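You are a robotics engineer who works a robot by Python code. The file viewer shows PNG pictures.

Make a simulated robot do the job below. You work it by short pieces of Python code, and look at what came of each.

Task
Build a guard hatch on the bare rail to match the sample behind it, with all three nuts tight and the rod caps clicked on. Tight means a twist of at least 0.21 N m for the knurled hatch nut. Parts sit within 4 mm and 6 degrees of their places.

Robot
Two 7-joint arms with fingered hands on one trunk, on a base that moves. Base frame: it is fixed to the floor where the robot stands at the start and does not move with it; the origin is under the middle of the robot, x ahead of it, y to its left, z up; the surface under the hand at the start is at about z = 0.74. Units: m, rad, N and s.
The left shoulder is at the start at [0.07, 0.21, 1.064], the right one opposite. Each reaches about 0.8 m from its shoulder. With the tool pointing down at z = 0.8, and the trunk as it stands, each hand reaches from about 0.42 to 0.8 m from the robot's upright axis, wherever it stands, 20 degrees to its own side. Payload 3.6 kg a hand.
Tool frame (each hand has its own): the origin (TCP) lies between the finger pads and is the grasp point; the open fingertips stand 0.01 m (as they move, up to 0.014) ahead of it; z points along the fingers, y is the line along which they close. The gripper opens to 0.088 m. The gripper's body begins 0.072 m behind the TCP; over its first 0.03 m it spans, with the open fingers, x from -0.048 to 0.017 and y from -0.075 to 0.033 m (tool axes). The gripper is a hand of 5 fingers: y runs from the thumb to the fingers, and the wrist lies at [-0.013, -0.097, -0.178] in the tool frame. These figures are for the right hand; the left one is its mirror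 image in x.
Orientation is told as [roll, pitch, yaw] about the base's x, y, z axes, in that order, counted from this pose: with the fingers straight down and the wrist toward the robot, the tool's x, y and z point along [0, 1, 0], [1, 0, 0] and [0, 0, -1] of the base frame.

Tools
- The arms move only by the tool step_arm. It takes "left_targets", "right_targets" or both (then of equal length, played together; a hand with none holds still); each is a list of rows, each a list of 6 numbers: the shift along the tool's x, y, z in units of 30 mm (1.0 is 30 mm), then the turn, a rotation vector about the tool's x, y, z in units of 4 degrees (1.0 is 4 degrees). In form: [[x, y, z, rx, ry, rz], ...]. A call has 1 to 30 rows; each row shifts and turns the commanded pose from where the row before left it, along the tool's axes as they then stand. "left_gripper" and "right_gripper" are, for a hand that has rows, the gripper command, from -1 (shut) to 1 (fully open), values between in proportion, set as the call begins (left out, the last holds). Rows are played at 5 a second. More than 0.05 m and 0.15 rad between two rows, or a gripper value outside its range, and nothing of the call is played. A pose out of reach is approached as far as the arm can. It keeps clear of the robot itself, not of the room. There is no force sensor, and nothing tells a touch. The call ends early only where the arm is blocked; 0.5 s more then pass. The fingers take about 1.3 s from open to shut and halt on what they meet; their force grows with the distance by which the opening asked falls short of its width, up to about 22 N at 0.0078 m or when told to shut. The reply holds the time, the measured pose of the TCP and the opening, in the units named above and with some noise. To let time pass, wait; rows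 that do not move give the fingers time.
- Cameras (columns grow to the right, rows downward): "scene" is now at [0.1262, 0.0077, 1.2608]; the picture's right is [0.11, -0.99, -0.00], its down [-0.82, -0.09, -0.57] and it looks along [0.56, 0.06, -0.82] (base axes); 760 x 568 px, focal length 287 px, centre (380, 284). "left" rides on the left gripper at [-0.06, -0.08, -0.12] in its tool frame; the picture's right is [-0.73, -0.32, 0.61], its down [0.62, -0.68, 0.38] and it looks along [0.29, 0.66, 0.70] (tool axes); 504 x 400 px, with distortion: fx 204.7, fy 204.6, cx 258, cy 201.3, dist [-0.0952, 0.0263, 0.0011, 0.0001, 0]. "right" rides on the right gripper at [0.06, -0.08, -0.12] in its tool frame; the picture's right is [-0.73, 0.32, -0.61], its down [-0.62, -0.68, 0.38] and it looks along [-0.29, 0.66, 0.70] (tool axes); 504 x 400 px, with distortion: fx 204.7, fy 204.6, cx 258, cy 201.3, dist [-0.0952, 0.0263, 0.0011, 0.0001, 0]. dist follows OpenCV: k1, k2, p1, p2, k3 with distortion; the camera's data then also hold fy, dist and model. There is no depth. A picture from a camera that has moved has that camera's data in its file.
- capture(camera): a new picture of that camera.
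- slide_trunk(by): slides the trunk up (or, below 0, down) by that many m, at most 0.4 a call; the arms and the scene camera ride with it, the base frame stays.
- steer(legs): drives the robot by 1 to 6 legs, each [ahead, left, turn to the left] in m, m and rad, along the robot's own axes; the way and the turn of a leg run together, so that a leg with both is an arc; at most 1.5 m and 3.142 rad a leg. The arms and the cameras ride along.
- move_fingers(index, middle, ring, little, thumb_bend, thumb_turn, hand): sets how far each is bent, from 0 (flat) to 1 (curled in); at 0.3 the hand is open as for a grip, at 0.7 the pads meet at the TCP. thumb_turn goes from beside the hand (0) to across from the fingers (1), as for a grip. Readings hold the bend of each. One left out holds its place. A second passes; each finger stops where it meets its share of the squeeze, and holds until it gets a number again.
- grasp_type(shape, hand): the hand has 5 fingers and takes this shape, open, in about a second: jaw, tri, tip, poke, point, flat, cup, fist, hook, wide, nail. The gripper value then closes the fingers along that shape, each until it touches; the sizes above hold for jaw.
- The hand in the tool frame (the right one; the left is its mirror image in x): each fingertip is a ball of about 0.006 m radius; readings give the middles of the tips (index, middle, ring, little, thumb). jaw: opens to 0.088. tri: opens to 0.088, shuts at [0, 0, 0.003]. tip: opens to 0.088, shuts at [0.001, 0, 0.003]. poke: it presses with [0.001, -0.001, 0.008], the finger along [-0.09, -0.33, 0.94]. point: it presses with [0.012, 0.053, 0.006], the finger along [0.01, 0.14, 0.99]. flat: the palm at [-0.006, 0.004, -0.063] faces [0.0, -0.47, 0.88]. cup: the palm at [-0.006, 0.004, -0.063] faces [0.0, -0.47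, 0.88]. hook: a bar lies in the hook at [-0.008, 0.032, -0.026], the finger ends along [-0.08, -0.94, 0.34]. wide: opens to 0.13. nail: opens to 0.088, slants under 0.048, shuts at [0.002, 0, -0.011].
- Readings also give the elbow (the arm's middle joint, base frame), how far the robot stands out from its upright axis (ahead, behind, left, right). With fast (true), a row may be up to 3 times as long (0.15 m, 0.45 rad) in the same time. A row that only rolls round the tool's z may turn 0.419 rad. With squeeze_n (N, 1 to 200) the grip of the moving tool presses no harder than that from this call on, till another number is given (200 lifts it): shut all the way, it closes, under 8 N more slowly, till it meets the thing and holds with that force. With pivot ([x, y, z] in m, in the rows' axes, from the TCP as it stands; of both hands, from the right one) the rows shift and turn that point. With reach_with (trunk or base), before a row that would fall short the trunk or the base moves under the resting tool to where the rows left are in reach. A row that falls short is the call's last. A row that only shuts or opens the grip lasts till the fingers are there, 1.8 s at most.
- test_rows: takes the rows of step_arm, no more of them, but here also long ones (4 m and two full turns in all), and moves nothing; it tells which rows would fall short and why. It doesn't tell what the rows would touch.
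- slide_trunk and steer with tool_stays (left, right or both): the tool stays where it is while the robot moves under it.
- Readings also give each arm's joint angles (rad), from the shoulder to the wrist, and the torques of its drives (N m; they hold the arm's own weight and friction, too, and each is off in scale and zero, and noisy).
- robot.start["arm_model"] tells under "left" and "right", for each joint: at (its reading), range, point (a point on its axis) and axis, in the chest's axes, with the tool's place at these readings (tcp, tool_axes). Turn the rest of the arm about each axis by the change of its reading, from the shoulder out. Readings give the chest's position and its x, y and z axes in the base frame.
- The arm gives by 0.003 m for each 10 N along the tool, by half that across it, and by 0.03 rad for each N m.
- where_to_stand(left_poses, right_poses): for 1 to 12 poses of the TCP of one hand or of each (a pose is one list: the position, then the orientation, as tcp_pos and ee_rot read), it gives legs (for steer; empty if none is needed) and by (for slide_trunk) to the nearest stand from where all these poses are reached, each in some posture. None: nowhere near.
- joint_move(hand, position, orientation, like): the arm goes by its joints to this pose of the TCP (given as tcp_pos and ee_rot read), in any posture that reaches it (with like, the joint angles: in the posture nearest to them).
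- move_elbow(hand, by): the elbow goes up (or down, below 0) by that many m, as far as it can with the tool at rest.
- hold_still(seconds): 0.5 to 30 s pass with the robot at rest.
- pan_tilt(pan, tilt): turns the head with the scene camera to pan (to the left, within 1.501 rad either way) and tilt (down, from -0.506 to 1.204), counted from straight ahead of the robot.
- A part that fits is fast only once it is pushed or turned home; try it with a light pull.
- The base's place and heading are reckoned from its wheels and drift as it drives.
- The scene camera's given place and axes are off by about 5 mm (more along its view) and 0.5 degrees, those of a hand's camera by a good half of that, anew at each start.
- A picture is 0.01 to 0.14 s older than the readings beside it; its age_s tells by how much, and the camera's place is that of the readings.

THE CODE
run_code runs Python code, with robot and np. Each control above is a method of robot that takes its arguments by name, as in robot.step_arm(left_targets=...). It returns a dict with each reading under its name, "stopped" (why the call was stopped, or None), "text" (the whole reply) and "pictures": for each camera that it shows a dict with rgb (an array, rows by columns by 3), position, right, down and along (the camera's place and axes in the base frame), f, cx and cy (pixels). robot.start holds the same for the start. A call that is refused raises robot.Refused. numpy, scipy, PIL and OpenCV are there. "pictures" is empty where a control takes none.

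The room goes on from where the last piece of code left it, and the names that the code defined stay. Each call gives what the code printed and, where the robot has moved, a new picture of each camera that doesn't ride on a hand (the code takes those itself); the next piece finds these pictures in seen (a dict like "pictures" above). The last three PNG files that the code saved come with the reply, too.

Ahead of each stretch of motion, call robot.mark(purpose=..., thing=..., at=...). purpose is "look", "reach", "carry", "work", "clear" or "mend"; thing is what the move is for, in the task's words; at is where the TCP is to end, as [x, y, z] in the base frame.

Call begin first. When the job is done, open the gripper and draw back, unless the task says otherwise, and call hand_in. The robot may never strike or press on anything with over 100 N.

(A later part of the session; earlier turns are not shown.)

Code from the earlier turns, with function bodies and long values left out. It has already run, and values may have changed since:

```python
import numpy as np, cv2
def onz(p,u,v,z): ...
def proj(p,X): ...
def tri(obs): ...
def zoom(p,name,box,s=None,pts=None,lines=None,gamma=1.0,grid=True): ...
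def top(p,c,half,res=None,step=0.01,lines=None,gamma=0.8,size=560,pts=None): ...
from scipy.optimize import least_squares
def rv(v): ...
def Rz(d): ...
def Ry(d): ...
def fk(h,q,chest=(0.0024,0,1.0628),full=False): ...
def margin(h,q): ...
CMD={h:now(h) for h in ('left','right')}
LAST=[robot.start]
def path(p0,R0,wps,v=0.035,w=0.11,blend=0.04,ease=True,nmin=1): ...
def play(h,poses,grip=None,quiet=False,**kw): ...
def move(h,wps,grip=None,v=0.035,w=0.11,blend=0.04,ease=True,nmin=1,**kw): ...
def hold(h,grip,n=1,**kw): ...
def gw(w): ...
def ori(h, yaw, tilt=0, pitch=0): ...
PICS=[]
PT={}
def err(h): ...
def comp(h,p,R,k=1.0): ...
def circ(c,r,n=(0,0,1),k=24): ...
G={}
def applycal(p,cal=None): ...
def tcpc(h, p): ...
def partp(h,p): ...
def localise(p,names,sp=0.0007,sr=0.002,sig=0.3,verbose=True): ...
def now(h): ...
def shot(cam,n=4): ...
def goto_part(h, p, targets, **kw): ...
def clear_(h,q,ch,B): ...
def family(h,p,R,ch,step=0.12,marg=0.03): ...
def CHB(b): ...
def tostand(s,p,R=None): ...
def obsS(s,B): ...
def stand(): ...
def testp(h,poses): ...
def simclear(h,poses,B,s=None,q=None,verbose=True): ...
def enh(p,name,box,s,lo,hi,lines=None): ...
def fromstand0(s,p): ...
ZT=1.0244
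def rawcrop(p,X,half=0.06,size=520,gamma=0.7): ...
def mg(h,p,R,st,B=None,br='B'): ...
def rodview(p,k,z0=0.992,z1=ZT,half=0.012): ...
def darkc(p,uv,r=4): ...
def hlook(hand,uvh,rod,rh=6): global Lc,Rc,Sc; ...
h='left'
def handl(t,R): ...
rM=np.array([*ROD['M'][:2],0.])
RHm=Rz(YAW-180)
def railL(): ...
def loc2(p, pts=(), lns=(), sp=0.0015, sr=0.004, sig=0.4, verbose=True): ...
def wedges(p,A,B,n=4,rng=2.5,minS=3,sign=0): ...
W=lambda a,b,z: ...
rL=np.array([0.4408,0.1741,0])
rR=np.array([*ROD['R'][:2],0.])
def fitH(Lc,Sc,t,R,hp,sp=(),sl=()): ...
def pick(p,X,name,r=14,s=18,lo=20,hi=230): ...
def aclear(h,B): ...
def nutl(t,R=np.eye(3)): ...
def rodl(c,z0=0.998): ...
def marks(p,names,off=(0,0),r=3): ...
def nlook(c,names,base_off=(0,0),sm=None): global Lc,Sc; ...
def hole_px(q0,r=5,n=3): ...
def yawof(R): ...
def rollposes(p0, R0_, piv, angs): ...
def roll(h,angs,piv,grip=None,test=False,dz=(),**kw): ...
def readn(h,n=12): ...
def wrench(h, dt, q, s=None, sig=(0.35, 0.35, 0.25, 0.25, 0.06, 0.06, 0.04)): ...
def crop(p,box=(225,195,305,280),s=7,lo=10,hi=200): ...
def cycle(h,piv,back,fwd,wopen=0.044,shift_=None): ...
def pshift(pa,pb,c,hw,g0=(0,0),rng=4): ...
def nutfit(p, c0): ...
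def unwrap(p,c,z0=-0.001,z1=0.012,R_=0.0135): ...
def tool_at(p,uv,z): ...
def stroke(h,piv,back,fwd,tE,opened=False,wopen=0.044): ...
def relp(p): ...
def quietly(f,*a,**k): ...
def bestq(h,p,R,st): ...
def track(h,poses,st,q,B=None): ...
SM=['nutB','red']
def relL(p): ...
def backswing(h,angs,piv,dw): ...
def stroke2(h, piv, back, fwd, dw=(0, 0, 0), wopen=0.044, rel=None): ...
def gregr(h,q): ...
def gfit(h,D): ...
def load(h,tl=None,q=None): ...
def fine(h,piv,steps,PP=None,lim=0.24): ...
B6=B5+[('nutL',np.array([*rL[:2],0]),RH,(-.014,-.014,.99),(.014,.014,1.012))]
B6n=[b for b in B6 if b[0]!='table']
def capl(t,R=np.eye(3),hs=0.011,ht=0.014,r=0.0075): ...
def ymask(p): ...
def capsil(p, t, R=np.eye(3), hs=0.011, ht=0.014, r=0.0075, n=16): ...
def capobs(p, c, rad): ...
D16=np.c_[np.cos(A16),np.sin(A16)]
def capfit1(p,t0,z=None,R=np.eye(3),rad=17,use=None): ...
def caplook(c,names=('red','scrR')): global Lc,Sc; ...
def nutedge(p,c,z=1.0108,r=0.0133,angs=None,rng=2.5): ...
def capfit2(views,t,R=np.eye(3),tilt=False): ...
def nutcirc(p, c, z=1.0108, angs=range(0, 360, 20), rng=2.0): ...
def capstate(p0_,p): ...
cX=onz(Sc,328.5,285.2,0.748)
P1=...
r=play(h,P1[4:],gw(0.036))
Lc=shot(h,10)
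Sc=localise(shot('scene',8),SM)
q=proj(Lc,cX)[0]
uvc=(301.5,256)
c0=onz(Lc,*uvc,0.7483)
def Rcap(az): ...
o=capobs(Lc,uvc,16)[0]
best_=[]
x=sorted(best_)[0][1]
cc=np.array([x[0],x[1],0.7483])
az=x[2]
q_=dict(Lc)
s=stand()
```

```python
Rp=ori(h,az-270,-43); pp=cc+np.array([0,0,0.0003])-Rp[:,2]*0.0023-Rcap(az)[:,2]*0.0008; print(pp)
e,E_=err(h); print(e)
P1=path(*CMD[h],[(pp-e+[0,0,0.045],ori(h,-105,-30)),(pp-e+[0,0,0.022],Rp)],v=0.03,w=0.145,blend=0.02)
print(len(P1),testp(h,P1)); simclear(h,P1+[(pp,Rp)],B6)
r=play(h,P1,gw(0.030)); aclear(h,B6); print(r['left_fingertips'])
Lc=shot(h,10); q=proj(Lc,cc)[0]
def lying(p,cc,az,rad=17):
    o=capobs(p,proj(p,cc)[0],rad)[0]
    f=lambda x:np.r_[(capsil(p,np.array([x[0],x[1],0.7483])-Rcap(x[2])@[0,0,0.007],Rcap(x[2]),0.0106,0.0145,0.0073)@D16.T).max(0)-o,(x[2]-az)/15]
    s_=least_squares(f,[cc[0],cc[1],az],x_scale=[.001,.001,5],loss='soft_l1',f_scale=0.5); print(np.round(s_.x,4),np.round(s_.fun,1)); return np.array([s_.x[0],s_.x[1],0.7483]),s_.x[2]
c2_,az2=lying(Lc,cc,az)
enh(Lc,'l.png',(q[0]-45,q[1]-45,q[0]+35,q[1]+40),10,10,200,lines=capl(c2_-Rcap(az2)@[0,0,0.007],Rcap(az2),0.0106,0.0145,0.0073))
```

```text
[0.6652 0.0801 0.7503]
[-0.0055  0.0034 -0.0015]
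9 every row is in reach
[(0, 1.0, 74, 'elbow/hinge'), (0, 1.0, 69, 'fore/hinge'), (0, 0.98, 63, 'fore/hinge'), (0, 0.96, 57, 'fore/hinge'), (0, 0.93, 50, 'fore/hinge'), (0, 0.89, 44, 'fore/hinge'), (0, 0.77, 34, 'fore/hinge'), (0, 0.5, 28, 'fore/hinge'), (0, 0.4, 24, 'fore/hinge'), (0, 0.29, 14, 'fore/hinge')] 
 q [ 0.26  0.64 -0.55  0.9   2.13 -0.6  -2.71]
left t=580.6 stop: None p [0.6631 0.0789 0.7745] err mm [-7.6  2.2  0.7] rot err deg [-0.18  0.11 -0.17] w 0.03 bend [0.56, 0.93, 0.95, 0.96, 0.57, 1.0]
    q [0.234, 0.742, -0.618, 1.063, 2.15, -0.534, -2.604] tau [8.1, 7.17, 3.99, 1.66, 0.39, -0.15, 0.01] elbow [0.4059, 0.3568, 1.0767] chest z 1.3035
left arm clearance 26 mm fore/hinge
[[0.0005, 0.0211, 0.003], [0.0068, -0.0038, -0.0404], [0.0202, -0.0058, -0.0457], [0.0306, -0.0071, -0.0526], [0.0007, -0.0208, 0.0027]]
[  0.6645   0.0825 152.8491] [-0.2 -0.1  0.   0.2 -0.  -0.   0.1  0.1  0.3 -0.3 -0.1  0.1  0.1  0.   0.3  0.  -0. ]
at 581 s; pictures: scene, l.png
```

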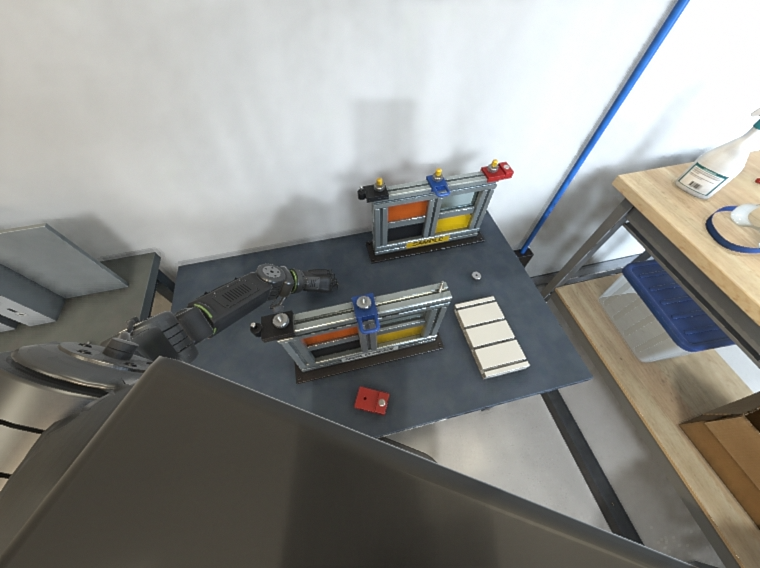

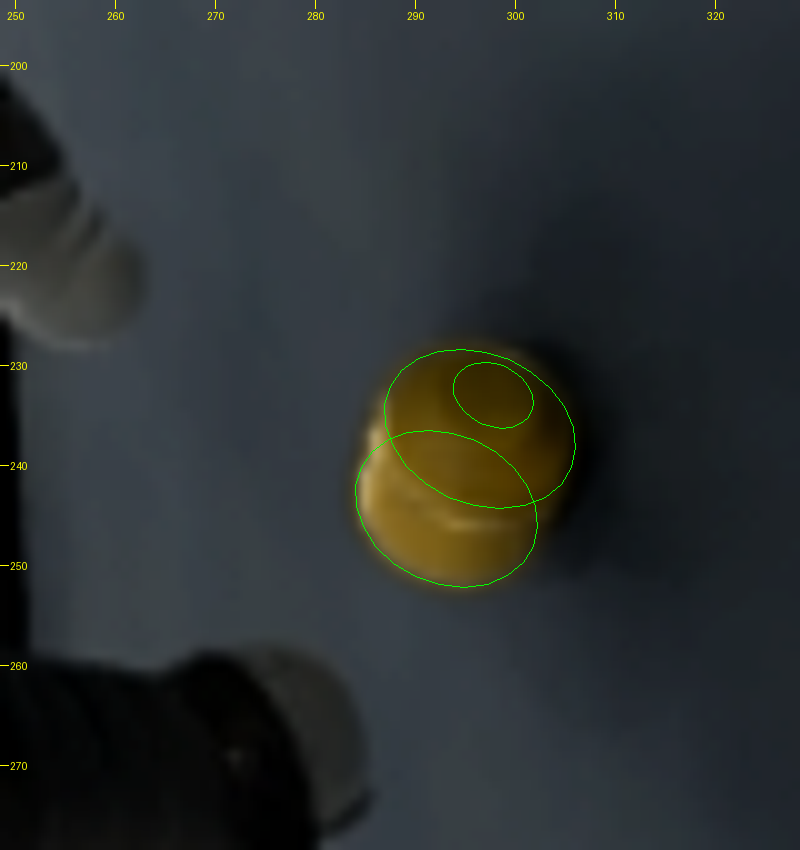

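```python
s=stand(); ch=CHB((0,0,s[3])); Bs=obsS(s,B6); a,b=tostand(s,pp+[0,0,0.0],Rp)
for q in sorted([q for q in family(h,a,b,ch) if margin(h,q)>0.05 and q[1]<1.57 and q[4]>0],key=lambda q:q[0])[::2]:
    pts_=fk(h,q,ch,True)[2]; print(np.round(q,2),np.round(fromstand0(s,pts_[3]),3),round(clear_(h,q,ch,Bs)[0]*1000),clear_(h,q,ch,Bs)[1])
Lh=[p for p in PICS if p['cam']=='left'][-2]
print(tcpc(h,Lh)[0])
X,rs_=tri([(Lh,*proj(Lh,cc)[0]),(Lc,*proj(Lc,c2_)[0])]); print(X,rs_)
```

```text
[ 0.18  0.44 -0.05  0.9   1.6  -0.81 -2.61] [0.368 0.295 1.036] -9 elbow/hinge
[ 0.19  0.49 -0.17  0.9   1.72 -0.76 -2.62] [0.375 0.304 1.042] -2 elbow/hinge
[ 0.2   0.54 -0.28  0.9   1.84 -0.71 -2.63] [0.382 0.312 1.048] 3 fore/hinge
[ 0.22  0.59 -0.39  0.9   1.96 -0.66 -2.66] [0.389 0.318 1.055] 8 fore/hinge
[ 0.25  0.63 -0.5   0.9   2.08 -0.62 -2.69] [0.397 0.322 1.061] 12 fore/hinge
[ 0.27  0.66 -0.61  0.9   2.21 -0.58 -2.74] [0.404 0.326 1.068] 16 fore/hinge
[ 0.31  0.69 -0.72  0.9   2.33 -0.55 -2.79] [0.411 0.328 1.074] 20 fore/hinge
[ 0.34  0.72 -0.82  0.9   2.46 -0.52 -2.84] [0.418 0.329 1.08 ] 22 elbow/hinge
[ 0.38  0.74 -0.92  0.9   2.59 -0.5  -2.9 ] [0.424 0.33  1.086] 24 elbow/hinge
[ 0.46 -0.02  1.12  0.9   0.53 -1.31 -2.92] [0.36  0.167 1.034] -52 elbow/top
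[ 0.59  0.81 -1.43  0.9   0.14  0.46 -0.14] [0.454 0.323 1.114] 32 elbow/hinge
[ 0.68  0.81 -1.63  0.9   0.39  0.48 -0.28] [0.464 0.316 1.123] 35 elbow/hinge
[ 0.78  0.8  -1.84  0.9   0.64  0.52 -0.4 ] [0.473 0.307 1.132] 38 cam/table
[ 0.87  0.78 -2.06  0.9   0.88  0.57 -0.51] [0.482 0.295 1.141] 38 cam/table
[ 0.96  0.73 -2.29  0.9   1.11  0.64 -0.59] [0.49  0.279 1.149] 38 cam/table
[0.6708 0.0797 0.8055]
[0.6667 0.0792 0.7464] [0.0001 0.0001]
at 581 s; pictures: none, as the robot has not moved
```

```python
cc=np.array([0.6667,0.0792,0.7464]); az=153.0
pp=cc+[0,0,0.0004]-Rp@[0.0005,0,0.0028]-Rcap(az)[:,2]*0.0008
pc,Rc_=comp(h,pp,Rp)
r=move(h,[(pc+[0,0,0.012],Rc_),(pc,Rc_)],v=0.009,blend=0.006); aclear(h,B6); load(h); print(r['left_fingertips'],pp)
Lprev=Lc; Lc=shot(h,10); pt,Rt=tcpc(h,Lc)
q=proj(Lc,cc)[0]; o=capobs(Lc,q,19)[0]; m=(capsil(Lc,cc-Rcap(az)@[0,0,0.007],Rcap(az),0.0106,0.0145,0.0073)@D16.T).max(0); print(np.round(o-m,1))
print(Rt.T@(cc-pt))
ft=np.array(r['left_fingertips'])
enh(Lc,'l.png',(q[0]-45,q[1]-45,q[0]+35,q[1]+40),10,10,170,lines=capl(cc-Rcap(az)@[0,0,0.007],Rcap(az),0.0106,0.0145,0.0073)+[np.array([pt+Rt@ft[0],pt+Rt@ft[4]])])
```

```text
left t=582.1 stop: None p [0.666  0.0807 0.7491] err mm [-7.1  3.   1.3] rot err deg [ 0.08  0.12 -0.34] w 0.0301 bend [0.56, 0.93, 0.95, 0.96, 0.57, 1.0]
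    q [0.281, 0.649, -0.604, 0.876, 2.199, -0.593, -2.752] tau [7.69, 6.33, 2.3, 1.03, 0.19, -0.16, 0.17] elbow [0.4047, 0.3279, 1.0706] chest z 1.3059
left arm clearance 14 mm fore/hinge
F [-1.7  0.2  1.9] M [-0.013 -0.028  0.024] sd Mz 0.053 res [ 0.44  0.09 -0.23 -0.19 -0.   -0.01  0.01]
[[0.0005, 0.0211, 0.003], [0.0068, -0.0038, -0.0404], [0.0202, -0.0058, -0.0457], [0.0306, -0.0071, -0.0526], [0.0007, -0.0208, 0.0027]] [0.6654 0.0799 0.7485]
[-2.2 -0.2  0.7  0.7  1.1  0.9  0.6  0.3  0.  -0.1 -0.2 -0.6 -0.4 -0.4 -0.2 -0.9]
[-0.0009  0.001   0.0029]
at 582 s; pictures: scene, l.png
```

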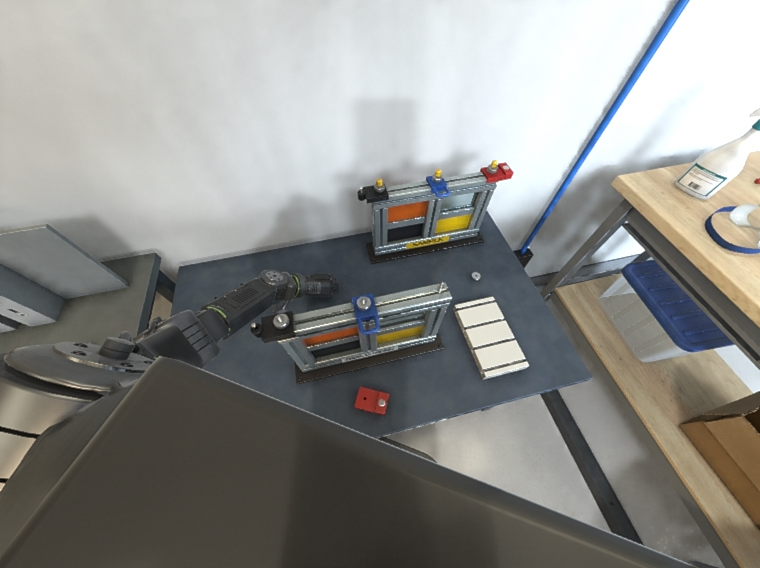

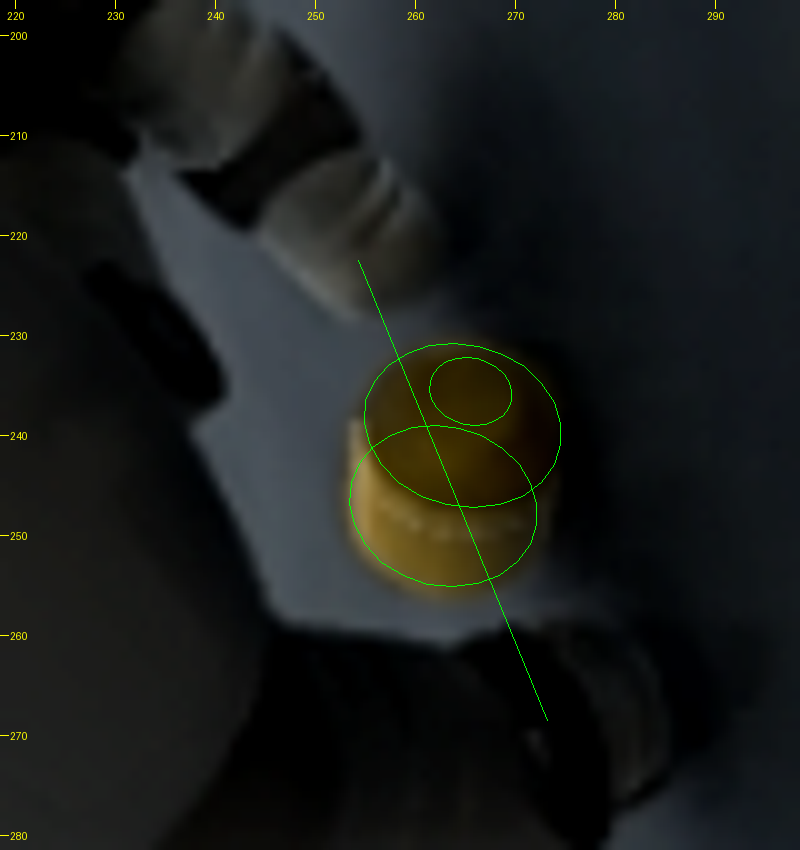

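```python
p0,R0_=CMD[h]
r=play(h,[(p0+[0,0,-0.0009],R0_)]*2,quiet=True)
r=hold(h,-1,1,squeeze_n=5); print(r['left_fingertips'])
Lprev=Lc; Lc=shot(h,10); pt,Rt=tcpc(h,Lc); print(Rt.T@(cc-pt))
ft=np.array(r['left_fingertips'])
enh(Lc,'l.png',(q[0]-35,q[1]-35,q[0]+30,q[1]+35),12,5,130,lines=capl(cc-Rcap(az)@[0,0,0.007],Rcap(az),0.0106,0.0145,0.0073)+[np.array([pt+Rt@ft[0],pt+Rt@ft[4]])])
```

```text
left t=583.8 stop: None p [0.6634 0.0801 0.7497] err mm [-9.6  2.4  2.8] rot err deg [-0.18  0.14 -0.36] w 0.012 bend [0.62, 0.93, 0.95, 0.96, 0.63, 1.0]
    q [0.279, 0.648, -0.6, 0.876, 2.201, -0.595, -2.754] tau [5.23, 7.58, 2.11, -0.22, -0.17, 0.24, 0.12] elbow [0.4047, 0.3279, 1.0706] chest z 1.3069
[[0.0001, 0.0123, 0.0037], [0.0068, -0.0038, -0.0404], [0.0202, -0.0058, -0.0457], [0.0306, -0.0071, -0.0526], [-0.0004, -0.0143, 0.0022]]
[ 0.0002 -0.0007  0.0047]
at 584 s; pictures: scene, l.png
```

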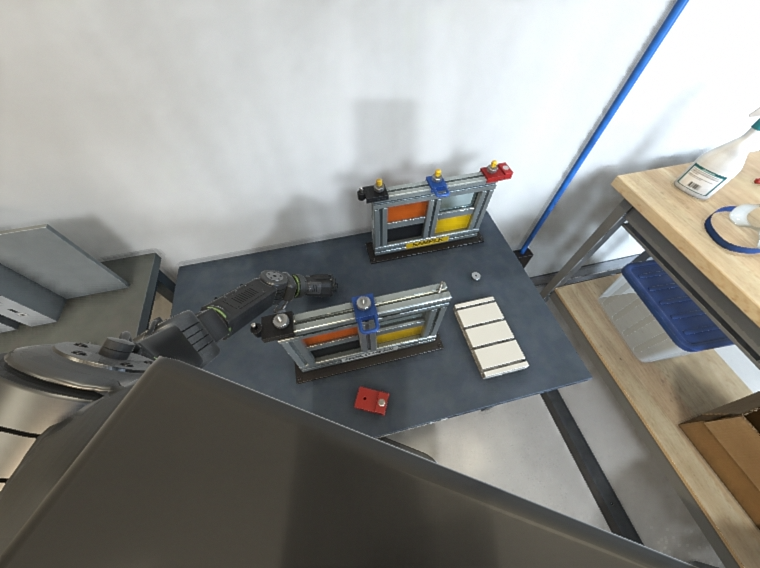

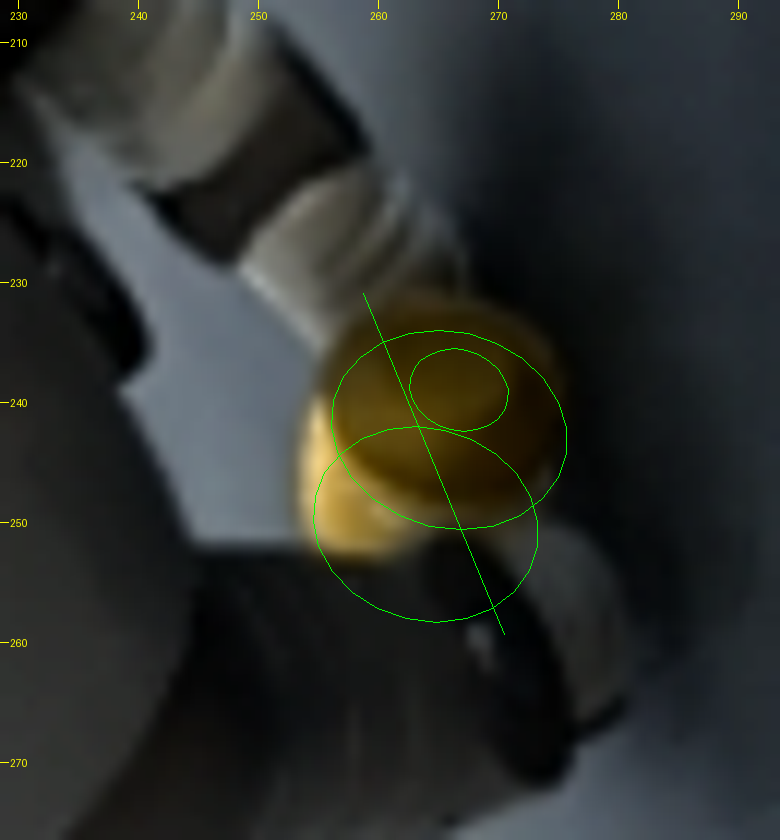

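```python
Rcp=Rp.T@Rcap(az); G[h]=(np.array([-0.001,0.0005,0.003])-Rcp[:,2]*0.007,Rcp); print(G[h][0],Rcp[:,2])
Rm=ori(h,-80,47); print(Rm@Rcp[:,2])
p0,R0_=CMD[h]; e0=np.array([-0.0062,0.0038,0.0012])
tgt=rM+[0,0,ZT+0.008]-Rm@G[h][0]
P2=path(p0,R0_,[(p0+[0,0,0.05],ori(h,-112,-36)),(np.array([0.63,0.07,0.98]),ori(h,-92,0)),(np.array([0.53,0.035,1.07]),ori(h,-84,30)),(tgt-e0+[0.01,0.003,0.018],Rm),(tgt-e0,Rm)],v=0.04,w=0.14,blend=0.05)
print(len(P2),testp(h,P2)); q2=simclear(h,P2,B6n)
```

```text
[0.0041 0.0005 0.0078] [-0.7313 -0.0061 -0.682 ]
[-0.0011  0.006   1.    ]
15 every row is in reach
[(0, 0.46, 19, 'elbow/hinge'), (0, 0.89, 38, 'fore/hinge'), (0, 0.96, 59, 'fore/hinge'), (0, 0.91, 82, 'fore/hinge'), (0, 0.81, 84, 'cam/hinge'), (0, 0.7, 89, 'cam/hinge'), (0, 0.59, 106, 'cam/hinge'), (0, 0.49, 120, 'palm/sample'), (0, 0.43, 132, 'palm/sample'), (0, 0.39, 144, 'palm/handle'), (0, 0.38, 139, 'palm/handle'), (0, 0.42, 121, 'palm/nutM'), (0, 0.49, 93, 'palm/rodM'), (0, 0.55, 67, 'palm/rodM'), (0, 0.57, 55, 'palm/rodM')] 
 q [ 0.79  1.2  -1.16  1.95  2.18 -0.84 -0.25]
at 584 s; pictures: scene
```

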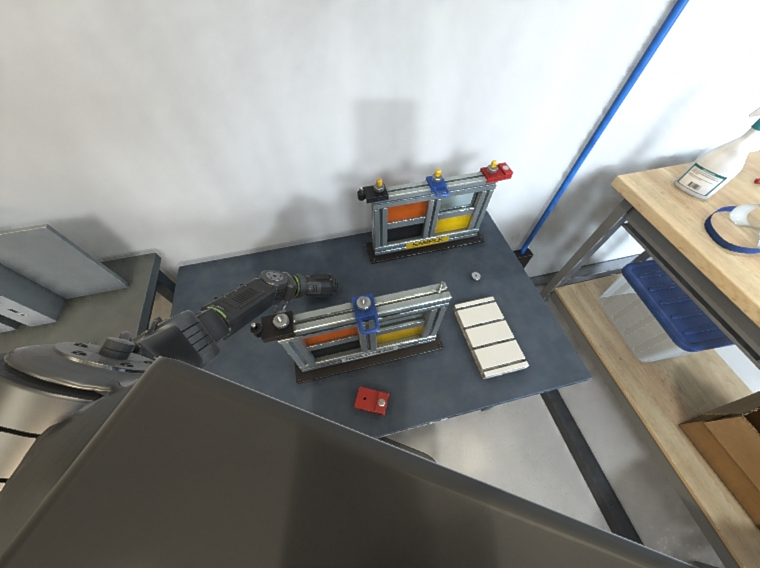

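```python
robot.mark(purpose='carry',thing='rod cap',at=[float(rM[0]),float(rM[1]),1.026])
Lg=Lc
r=play(h,P2[:2],quiet=True); La=shot(h,4); print(r['left_width'],r['left_fingertips'][0],r['left_fingertips'][4])
if r['left_width']>0.009:
    r=play(h,P2[2:]); print(r['left_fingertips'])
Lc=shot(h,10); Sc=localise(shot('scene',12),SM,verbose=False); t,R=partp(h,Lc)
ln=capl(t,R,0.0106,0.0145,0.0073)+[circ(rM+[0,0,ZT],0.003),circ(rM+[0,0,1.0108],0.003),circ(rM+[0,0,1.0108],0.0133)]
enh(Lc,'l.png',(225,205,305,290),11,10,220,lines=ln)
q=proj(Sc,t)[0]; enh(Sc,'s.png',(q[0]-18,q[1]-17,q[0]+18,q[1]+19),22,15,220,lines=ln)
crop(La,(235,215,295,275),8,5,150).save('t.png')
```

```text
0.0097 [-0.0008, 0.0091, 0.0049] [-0.0004, -0.0142, 0.0022]
left t=588.1 stop: None p [0.438  0.0139 1.04  ] err mm [-5.   2.5  0.5] rot err deg [-0.04 -0.06  0.06] w 0.0086 bend [0.65, 0.98, 0.99, 1.0, 0.64, 1.0]
    q [0.796, 1.229, -1.176, 1.988, 2.178, -0.815, -0.243] tau [7.71, 5.48, 5.69, 1.24, 0.44, 0.17, 0.04] elbow [0.4679, 0.4121, 1.2252] chest z 1.3066
[[-0.0008, 0.0091, 0.0049], [0.0069, -0.0033, -0.0467], [0.0209, -0.0046, -0.052], [0.0308, -0.0061, -0.0574], [-0.0004, -0.0142, 0.0022]]
part [0.4353 0.0129 1.0317] [   0.39    0.06 -169.94]
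at 588 s; pictures: scene, l.png, s.png, t.png
```

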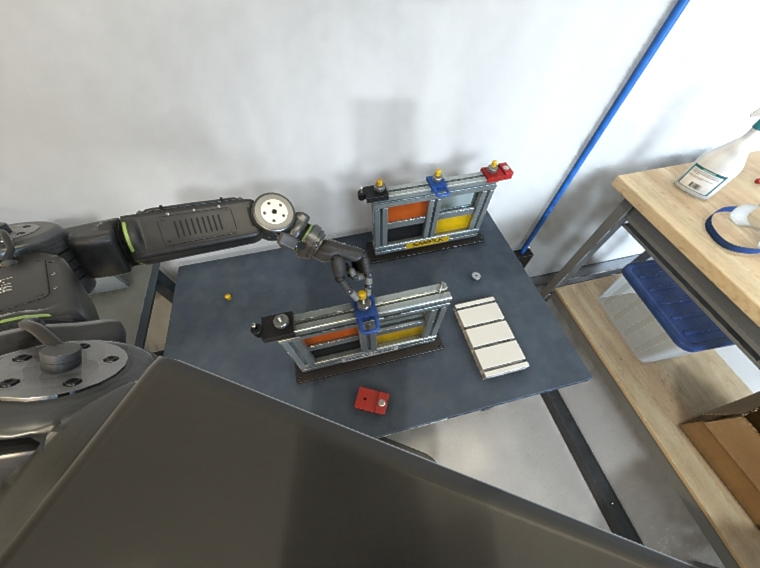

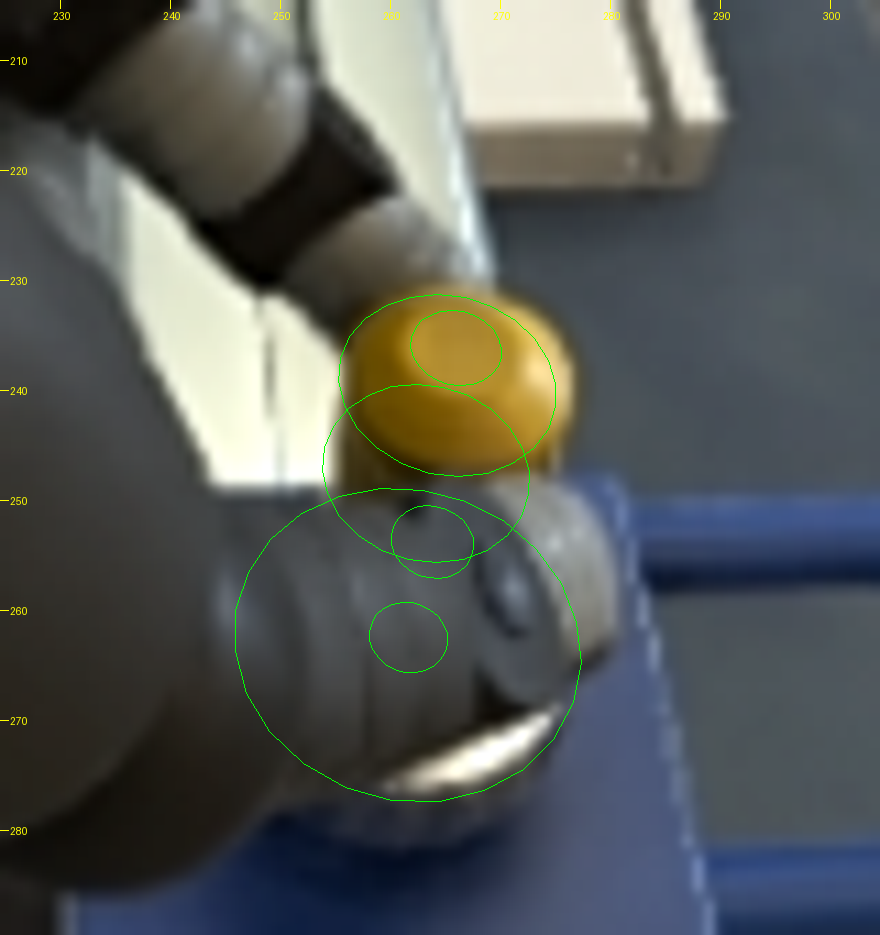

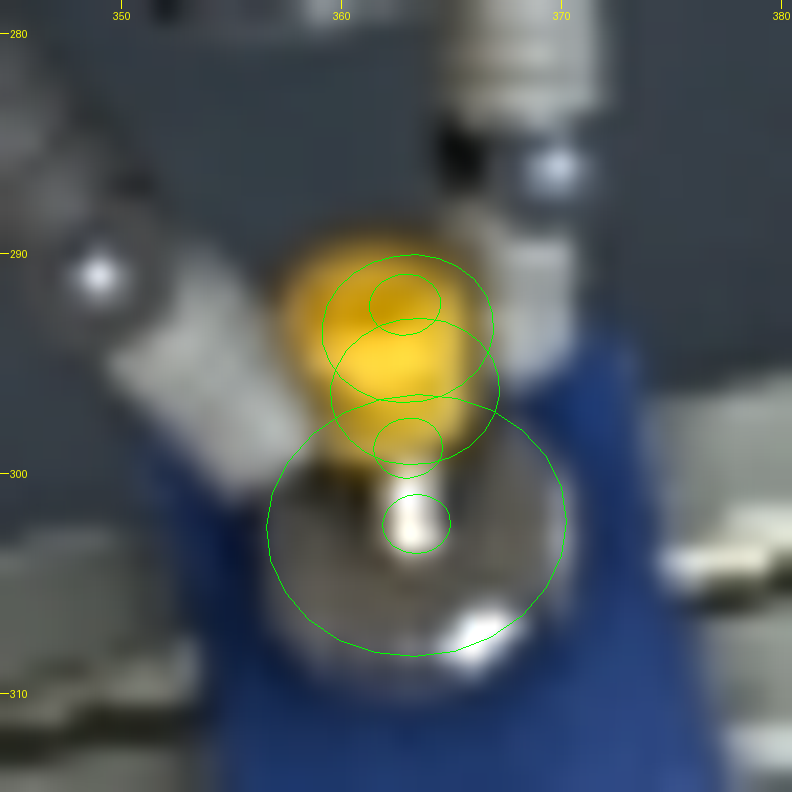

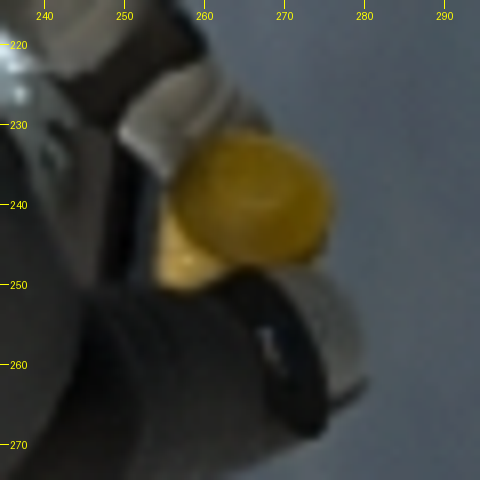

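```python
zoom(Lc,'l2.png',(130,20,504,400),3,gamma=0.7,pts=np.array([PT[k] for k in ['red','scrL','scrR','nutB','scrR2','scrL2']]+[rL+[0,0,ZT],rR+[0,0,ZT]]),lines=handl(rM+[0,0,0.997],RHm)+[circ(rM+[0,0,1.0008],0.0133)]+railL())
```

```text
at 588 s; pictures: l2.png
```

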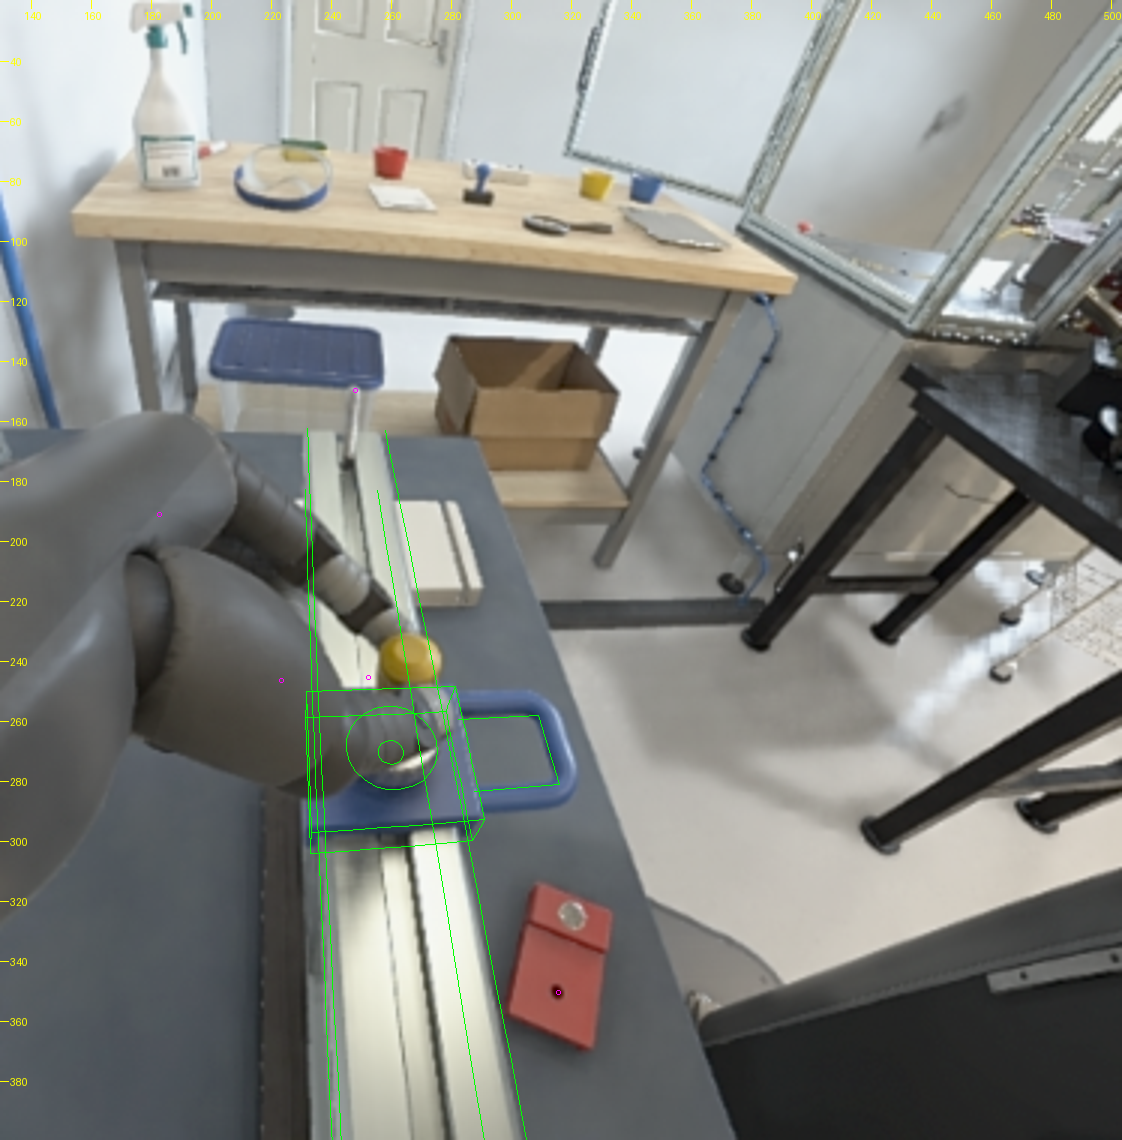

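```python
print('legs',onz(Lc,420,300,0),onz(Lc,382,234,0),onz(Lc,476,294,0),onz(Lc,331,208,0))
enh(Lc,'l2.png',(232,140,262,182),16,20,230,lines=[np.array([rR+[0,0,0.985],rR+[0,0,ZT]])])
enh(Lc,'l.png',(225,255,300,305),13,10,200,lines=[circ(rM+[0,0,1.0008],0.0135),circ(rM+[0,0,1.0108],0.0133)])
print(proj(Lc,[rR+[0,0,ZT],rR+[0,0,0.99]]))
```

```text
legs [-0.752 -0.157  0.   ] [-0.802  -0.6765  0.    ] [-1.2169 -0.1296  0.    ] [-0.4766 -0.9835  0.    ]
[[247.9647 149.6274]
 [246.0647 170.4788]]
at 588 s; pictures: l2.png, l.png
```

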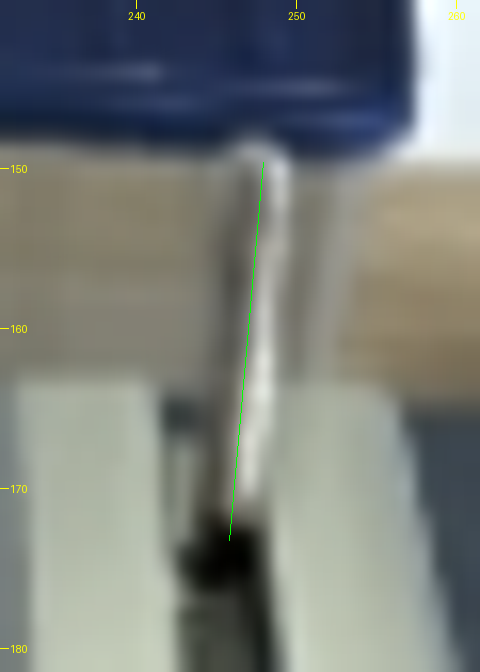

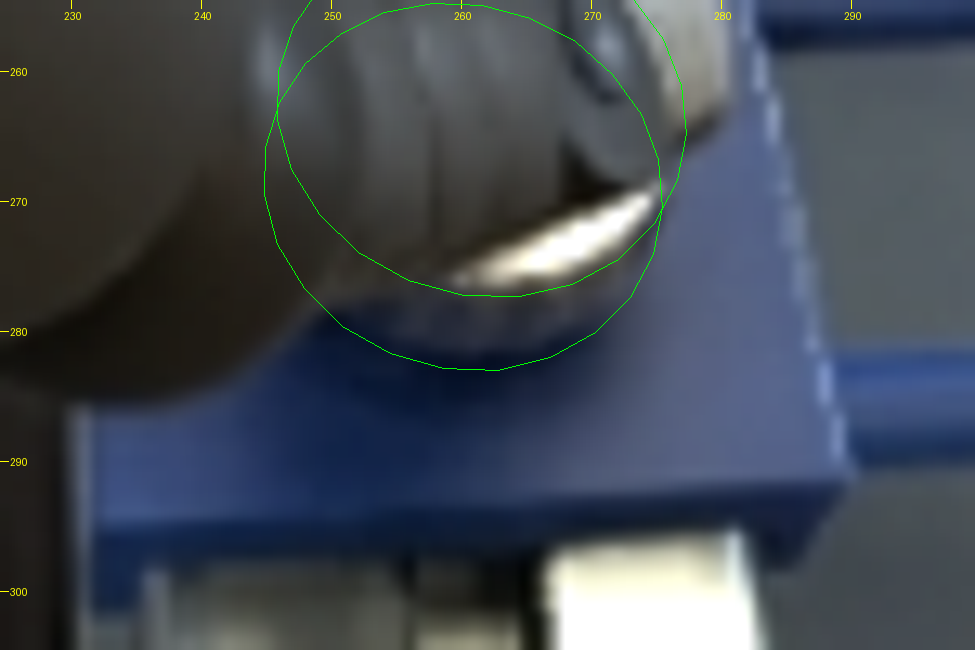

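```python
qn=proj(Lc,rM+[0,0,1.006])[0]+[-0.9,-1.2]
Lc=loc2(Lc,marks(Lc,['red'])+[(rR+[0,0,ZT],(247.3,149.0))]+[(rM+[0,0,1.006],qn)]*3,sp=0.0015,sr=0.003)
t,R=partp(h,Lc)
def capfit2(views,t,R=np.eye(3),st=0.1,sz=0.003):
    obs=[(p,capobs(p,c,rad)[0],np.array(use),w) for p,c,rad,use,w in views]
    def f(x):
        R_=rv([x[3],x[4],0])@R
        return np.concatenate([w*((capsil(p,x[:3],R_,0.0107,0.0143,0.0074)@D16.T).max(0)-o)[use] for p,o,use,w in obs]+[[0.4*(x[2]-t[2])/sz,0.4*x[3]/st,0.4*x[4]/st]])
    s_=least_squares(f,np.r_[t,0,0],x_scale=[.001]*3+[.01]*2); R_=rv([s_.x[3],s_.x[4],0])@R; print('cap',np.round(s_.x[:3],4),'axis',np.round(R_[:,2],3),'res',np.round(s_.fun,1)); return s_.x[:3],R_
qs=proj(Sc,t+[0,0.002,0.008])[0]
V=[(Lc,(265,240),16,[0,7,8,9,10,11,12,13,14,15],1),(Sc,qs,7,[0,4,5,7,8,9,10,11,12,13],1)]
t1,R1=capfit2(V,t,R); print(np.round((t1-rM)*1000,1))
ln=capl(t1,R1,0.0107,0.0143,0.0074)+[circ(rM+[0,0,ZT],0.003),circ(rM+[0,0,1.0108],0.003),circ(rM+[0,0,1.0108],0.0133)]
enh(Lc,'l.png',(240,220,290,270),15,10,220,lines=ln)
q=proj(Sc,t)[0]; enh(Sc,'s.png',(q[0]-14,q[1]-14,q[0]+14,q[1]+16),24,15,220,lines=ln)
```

```text
red [315.7 350.3] [-0.4 -0.1]
loc2 left [-0.7  0.9 -0.9] [-0.06  0.03 -0.  ] res [-0.  -0.2  0.1 -0.  -0.   0.1 -0.   0.1 -0.   0.1]
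part [0.4345 0.0136 1.0309] [   0.45    0.02 -169.94]
cap [0.4379 0.0153 1.0353] axis [-0.169 -0.35   0.921] res [-3.5 -1.2 -1.2 -3.9 -2.4  0.5  0.6  0.7 -0.2 -2.   1.6 -1.6 -1.6  0.4 -0.  -0.2  0.1  0.9  1.6  2.   0.6  1.5 -0.7]
[   3.8    1.1 1035.3]
at 588 s; pictures: l.png, s.png
```

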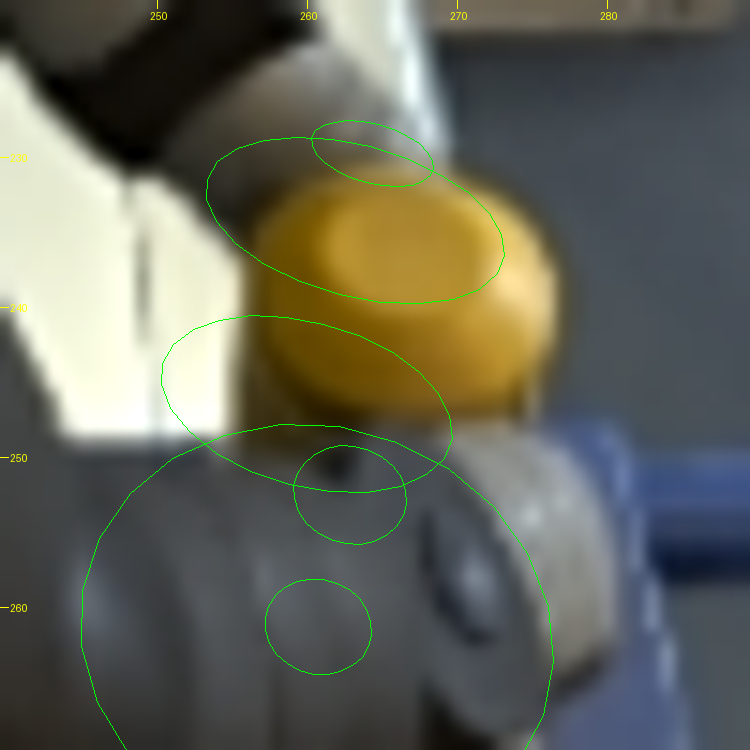

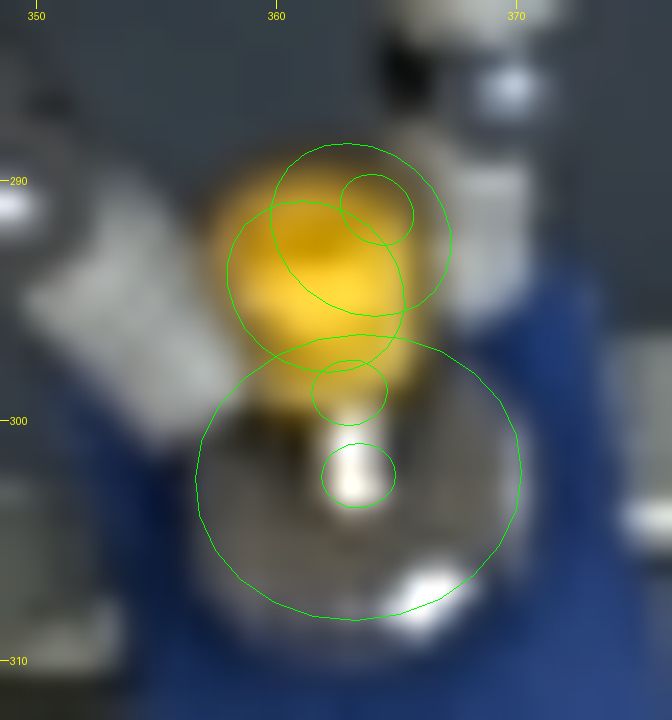

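```python
def capfit3(obs,t,R,st=0.12,sz=0.004):
    # obs: (picture, direction in deg, (u,v) on the outline)
    def f(x):
        R_=rv([x[3],x[4],0])@R; o=[]
        for p,a,uv in obs:
            d=np.array([np.cos(np.radians(a)),np.sin(np.radians(a))]); o.append((capsil(p,x[:3],R_,0.0107,0.0143,0.0074)@d).max()-np.array(uv)@d)
        return np.r_[o,0.3*(x[2]-t[2])/sz,0.3*x[3]/st,0.3*x[4]/st]
    s_=least_squares(f,np.r_[t,0,0],x_scale=[.001]*3+[.01]*2); R_=rv([s_.x[3],s_.x[4],0])@R; print('cap',np.round(s_.x[:3],4),'axis',np.round(R_[:,2],3),'res',np.round(s_.fun,1)); return s_.x[:3],R_
ob=[(Lc,0,(276.6,239)),(Lc,270,(266,230.3)),(Lc,186,(255.7,238.8)),(Lc,186,(254.7,248.2)),(Lc,7,(275.6,247)),(Lc,315,(273.3,233.0)),(Lc,225,(258.2,233.0)),
    (Sc,270,(361,289.3)),(Sc,180,(357.2,293)),(Sc,90,(362,299.6)),(Sc,165,(358.9,298)),(Sc,0,(365.9,296))]
t1,R1=capfit3(ob,t+[0,0.002,0.003],R); print(np.round((t1-rM)*1000,1)); pt,Rt=tcpc(h,Lc); print(Rt.T@(t1-pt))
ln=capl(t1,R1,0.0107,0.0143,0.0074)+[circ(rM+[0,0,ZT],0.003),circ(rM+[0,0,1.0108],0.003),circ(rM+[0,0,1.0108],0.0133)]
enh(Lc,'l.png',(240,220,290,270),15,10,220,lines=ln)
enh(Sc,'s.png',(q[0]-14,q[1]-14,q[0]+14,q[1]+16),24,15,220,lines=ln)
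```

```text
cap [0.4343 0.0156 1.0346] axis [0.059 0.063 0.996] res [-0.1  0.3  0.1  0.1  0.  -0.  -0.1 -0.4 -0.1  0.   0.5  0.   0.1 -0.1  0.2]
[   0.2    1.4 1034.6]
[ 0.0015 -0.0014  0.0052]
at 588 s; pictures: l.png, s.png
```

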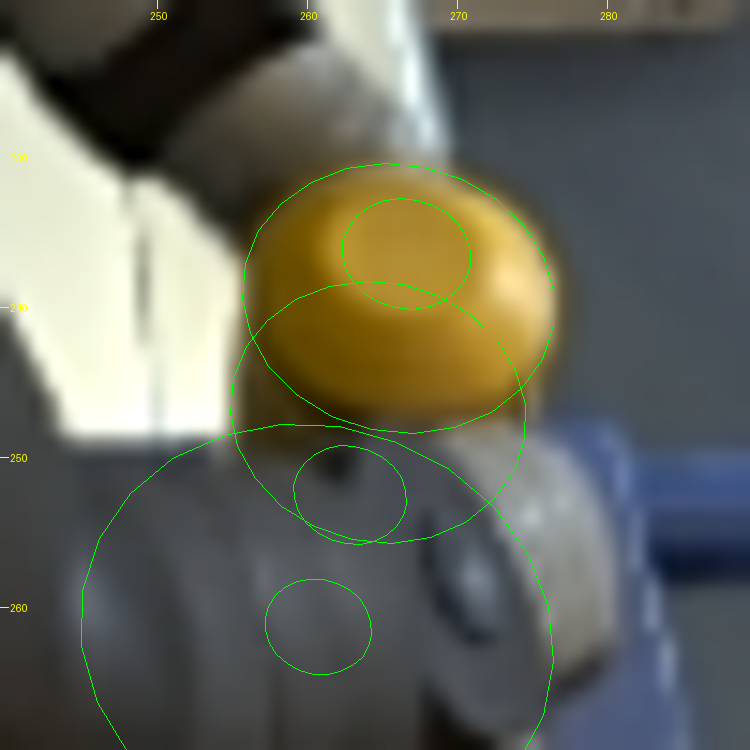

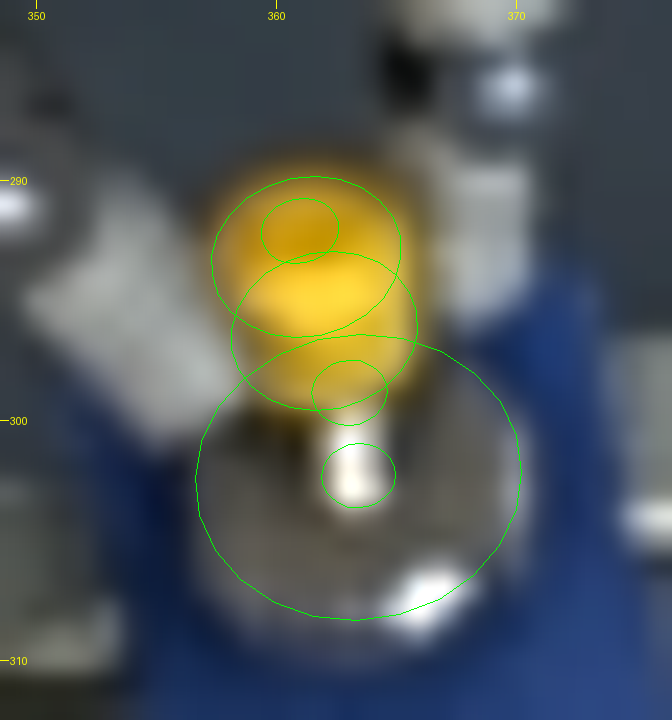

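```python
G[h]=(Rt.T@(t1-pt),Rt.T@R1)
ax_=np.cross(R1[:,2],[0,0,1]); Rup=rv(ax_*0.85)@R1
pt_l=pt; e_loc=Lc['d'].copy()
goto_part(h,Lc,[(rM+[0,0,1.027],Rup)],v=0.005,w=0.05); print(LAST[0]['left_fingertips'])
Lprev=Lc; Lc=shot(h,10); Lc['d']=e_loc; applycal(Lc); Sc=localise(shot('scene',12),SM,verbose=False); t,R=partp(h,Lc); print(np.round((t-rM)*1000,1),R[:,2])
ln=capl(t,R,0.0107,0.0143,0.0074)+[circ(rM+[0,0,ZT],0.003),circ(rM+[0,0,1.0008],0.0135),circ(rM+[0,0,1.0108],0.0133)]
enh(Lc,'l.png',(225,220,300,300),11,10,220,lines=ln+handl(rM+[0,0,0.997],RHm)[:12])
enh(Sc,'s.png',(q[0]-14,q[1]-12,q[0]+14,q[1]+18),24,15,220,lines=ln)
```

```text
left t=589.2 stop: None p [0.4368 0.0131 1.0337] err mm [-5.9  3.4  1.8] rot err deg [-0.12  0.15  0.05] w 0.0086 bend [0.65, 0.98, 0.99, 1.0, 0.64, 1.0]
    q [0.831, 1.216, -1.206, 2.007, 2.065, -0.815, -0.145] tau [8.32, 4.77, 5.3, 1.15, 0.44, 0.1, 0.06] elbow [0.4735, 0.4085, 1.2266] chest z 1.3066
[[-0.0008, 0.0091, 0.0049], [0.008, -0.0036, -0.0443], [0.0212, -0.0054, -0.0514], [0.0304, -0.0051, -0.0558], [-0.0004, -0.0142, 0.0022]]
part [0.4332 0.0151 1.0283] [   0.5    -0.82 -169.93]
[  -0.9    0.9 1028.3] [0.0126 0.011  0.9999]
at 589 s; pictures: scene, l.png, s.png
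```

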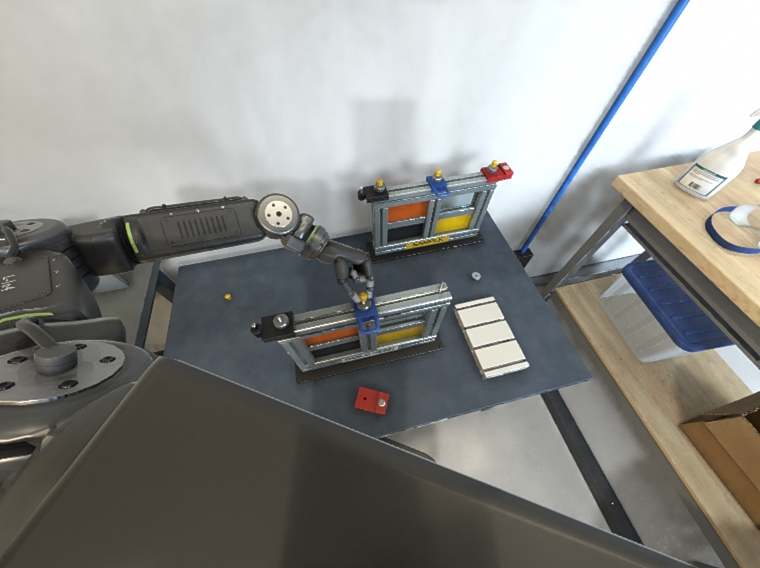

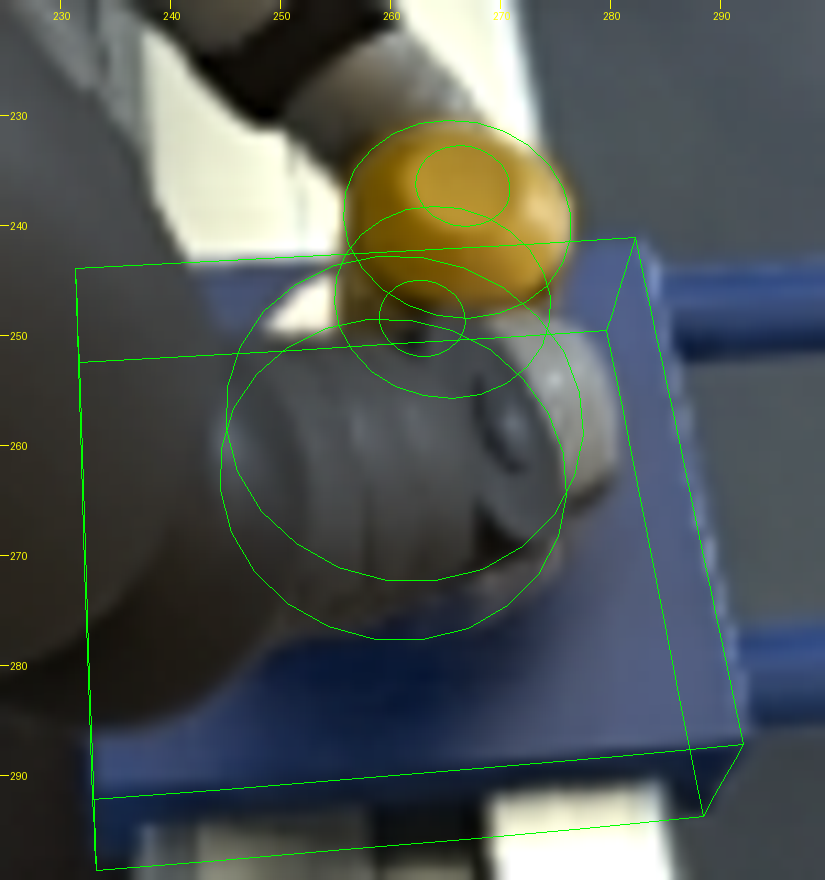

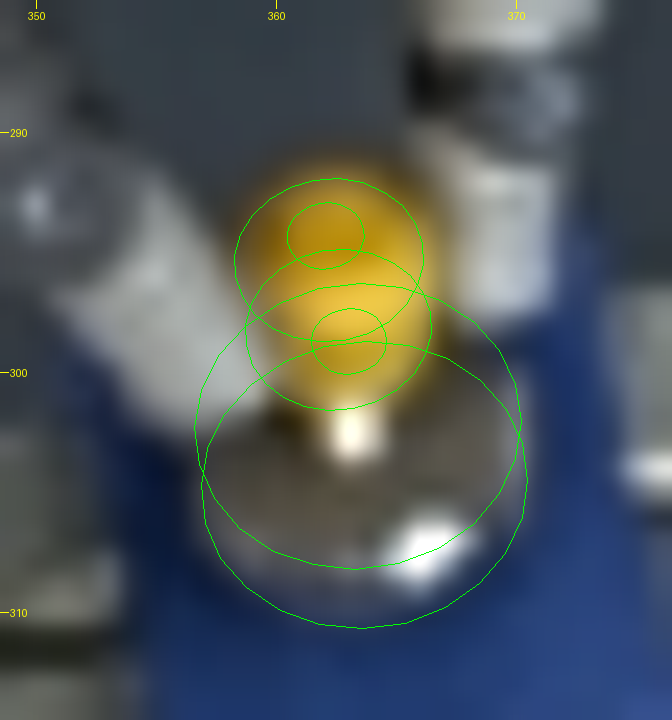

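```python
print(now('left'), CMD['left'])
```

```text
(array([0.4368, 0.0131, 1.0337]), array([[ 0.7051,  0.1754, -0.687 ],
       [ 0.1554, -0.9836, -0.0917],
       [-0.6918, -0.0421, -0.7208]])) (array([0.4427, 0.0097, 1.032 ]), array([[ 0.7071,  0.1746, -0.6852],
       [ 0.1562, -0.9837, -0.0894],
       [-0.6896, -0.0438, -0.7229]]))
at 589 s; pictures: none, as the robot has not moved
```

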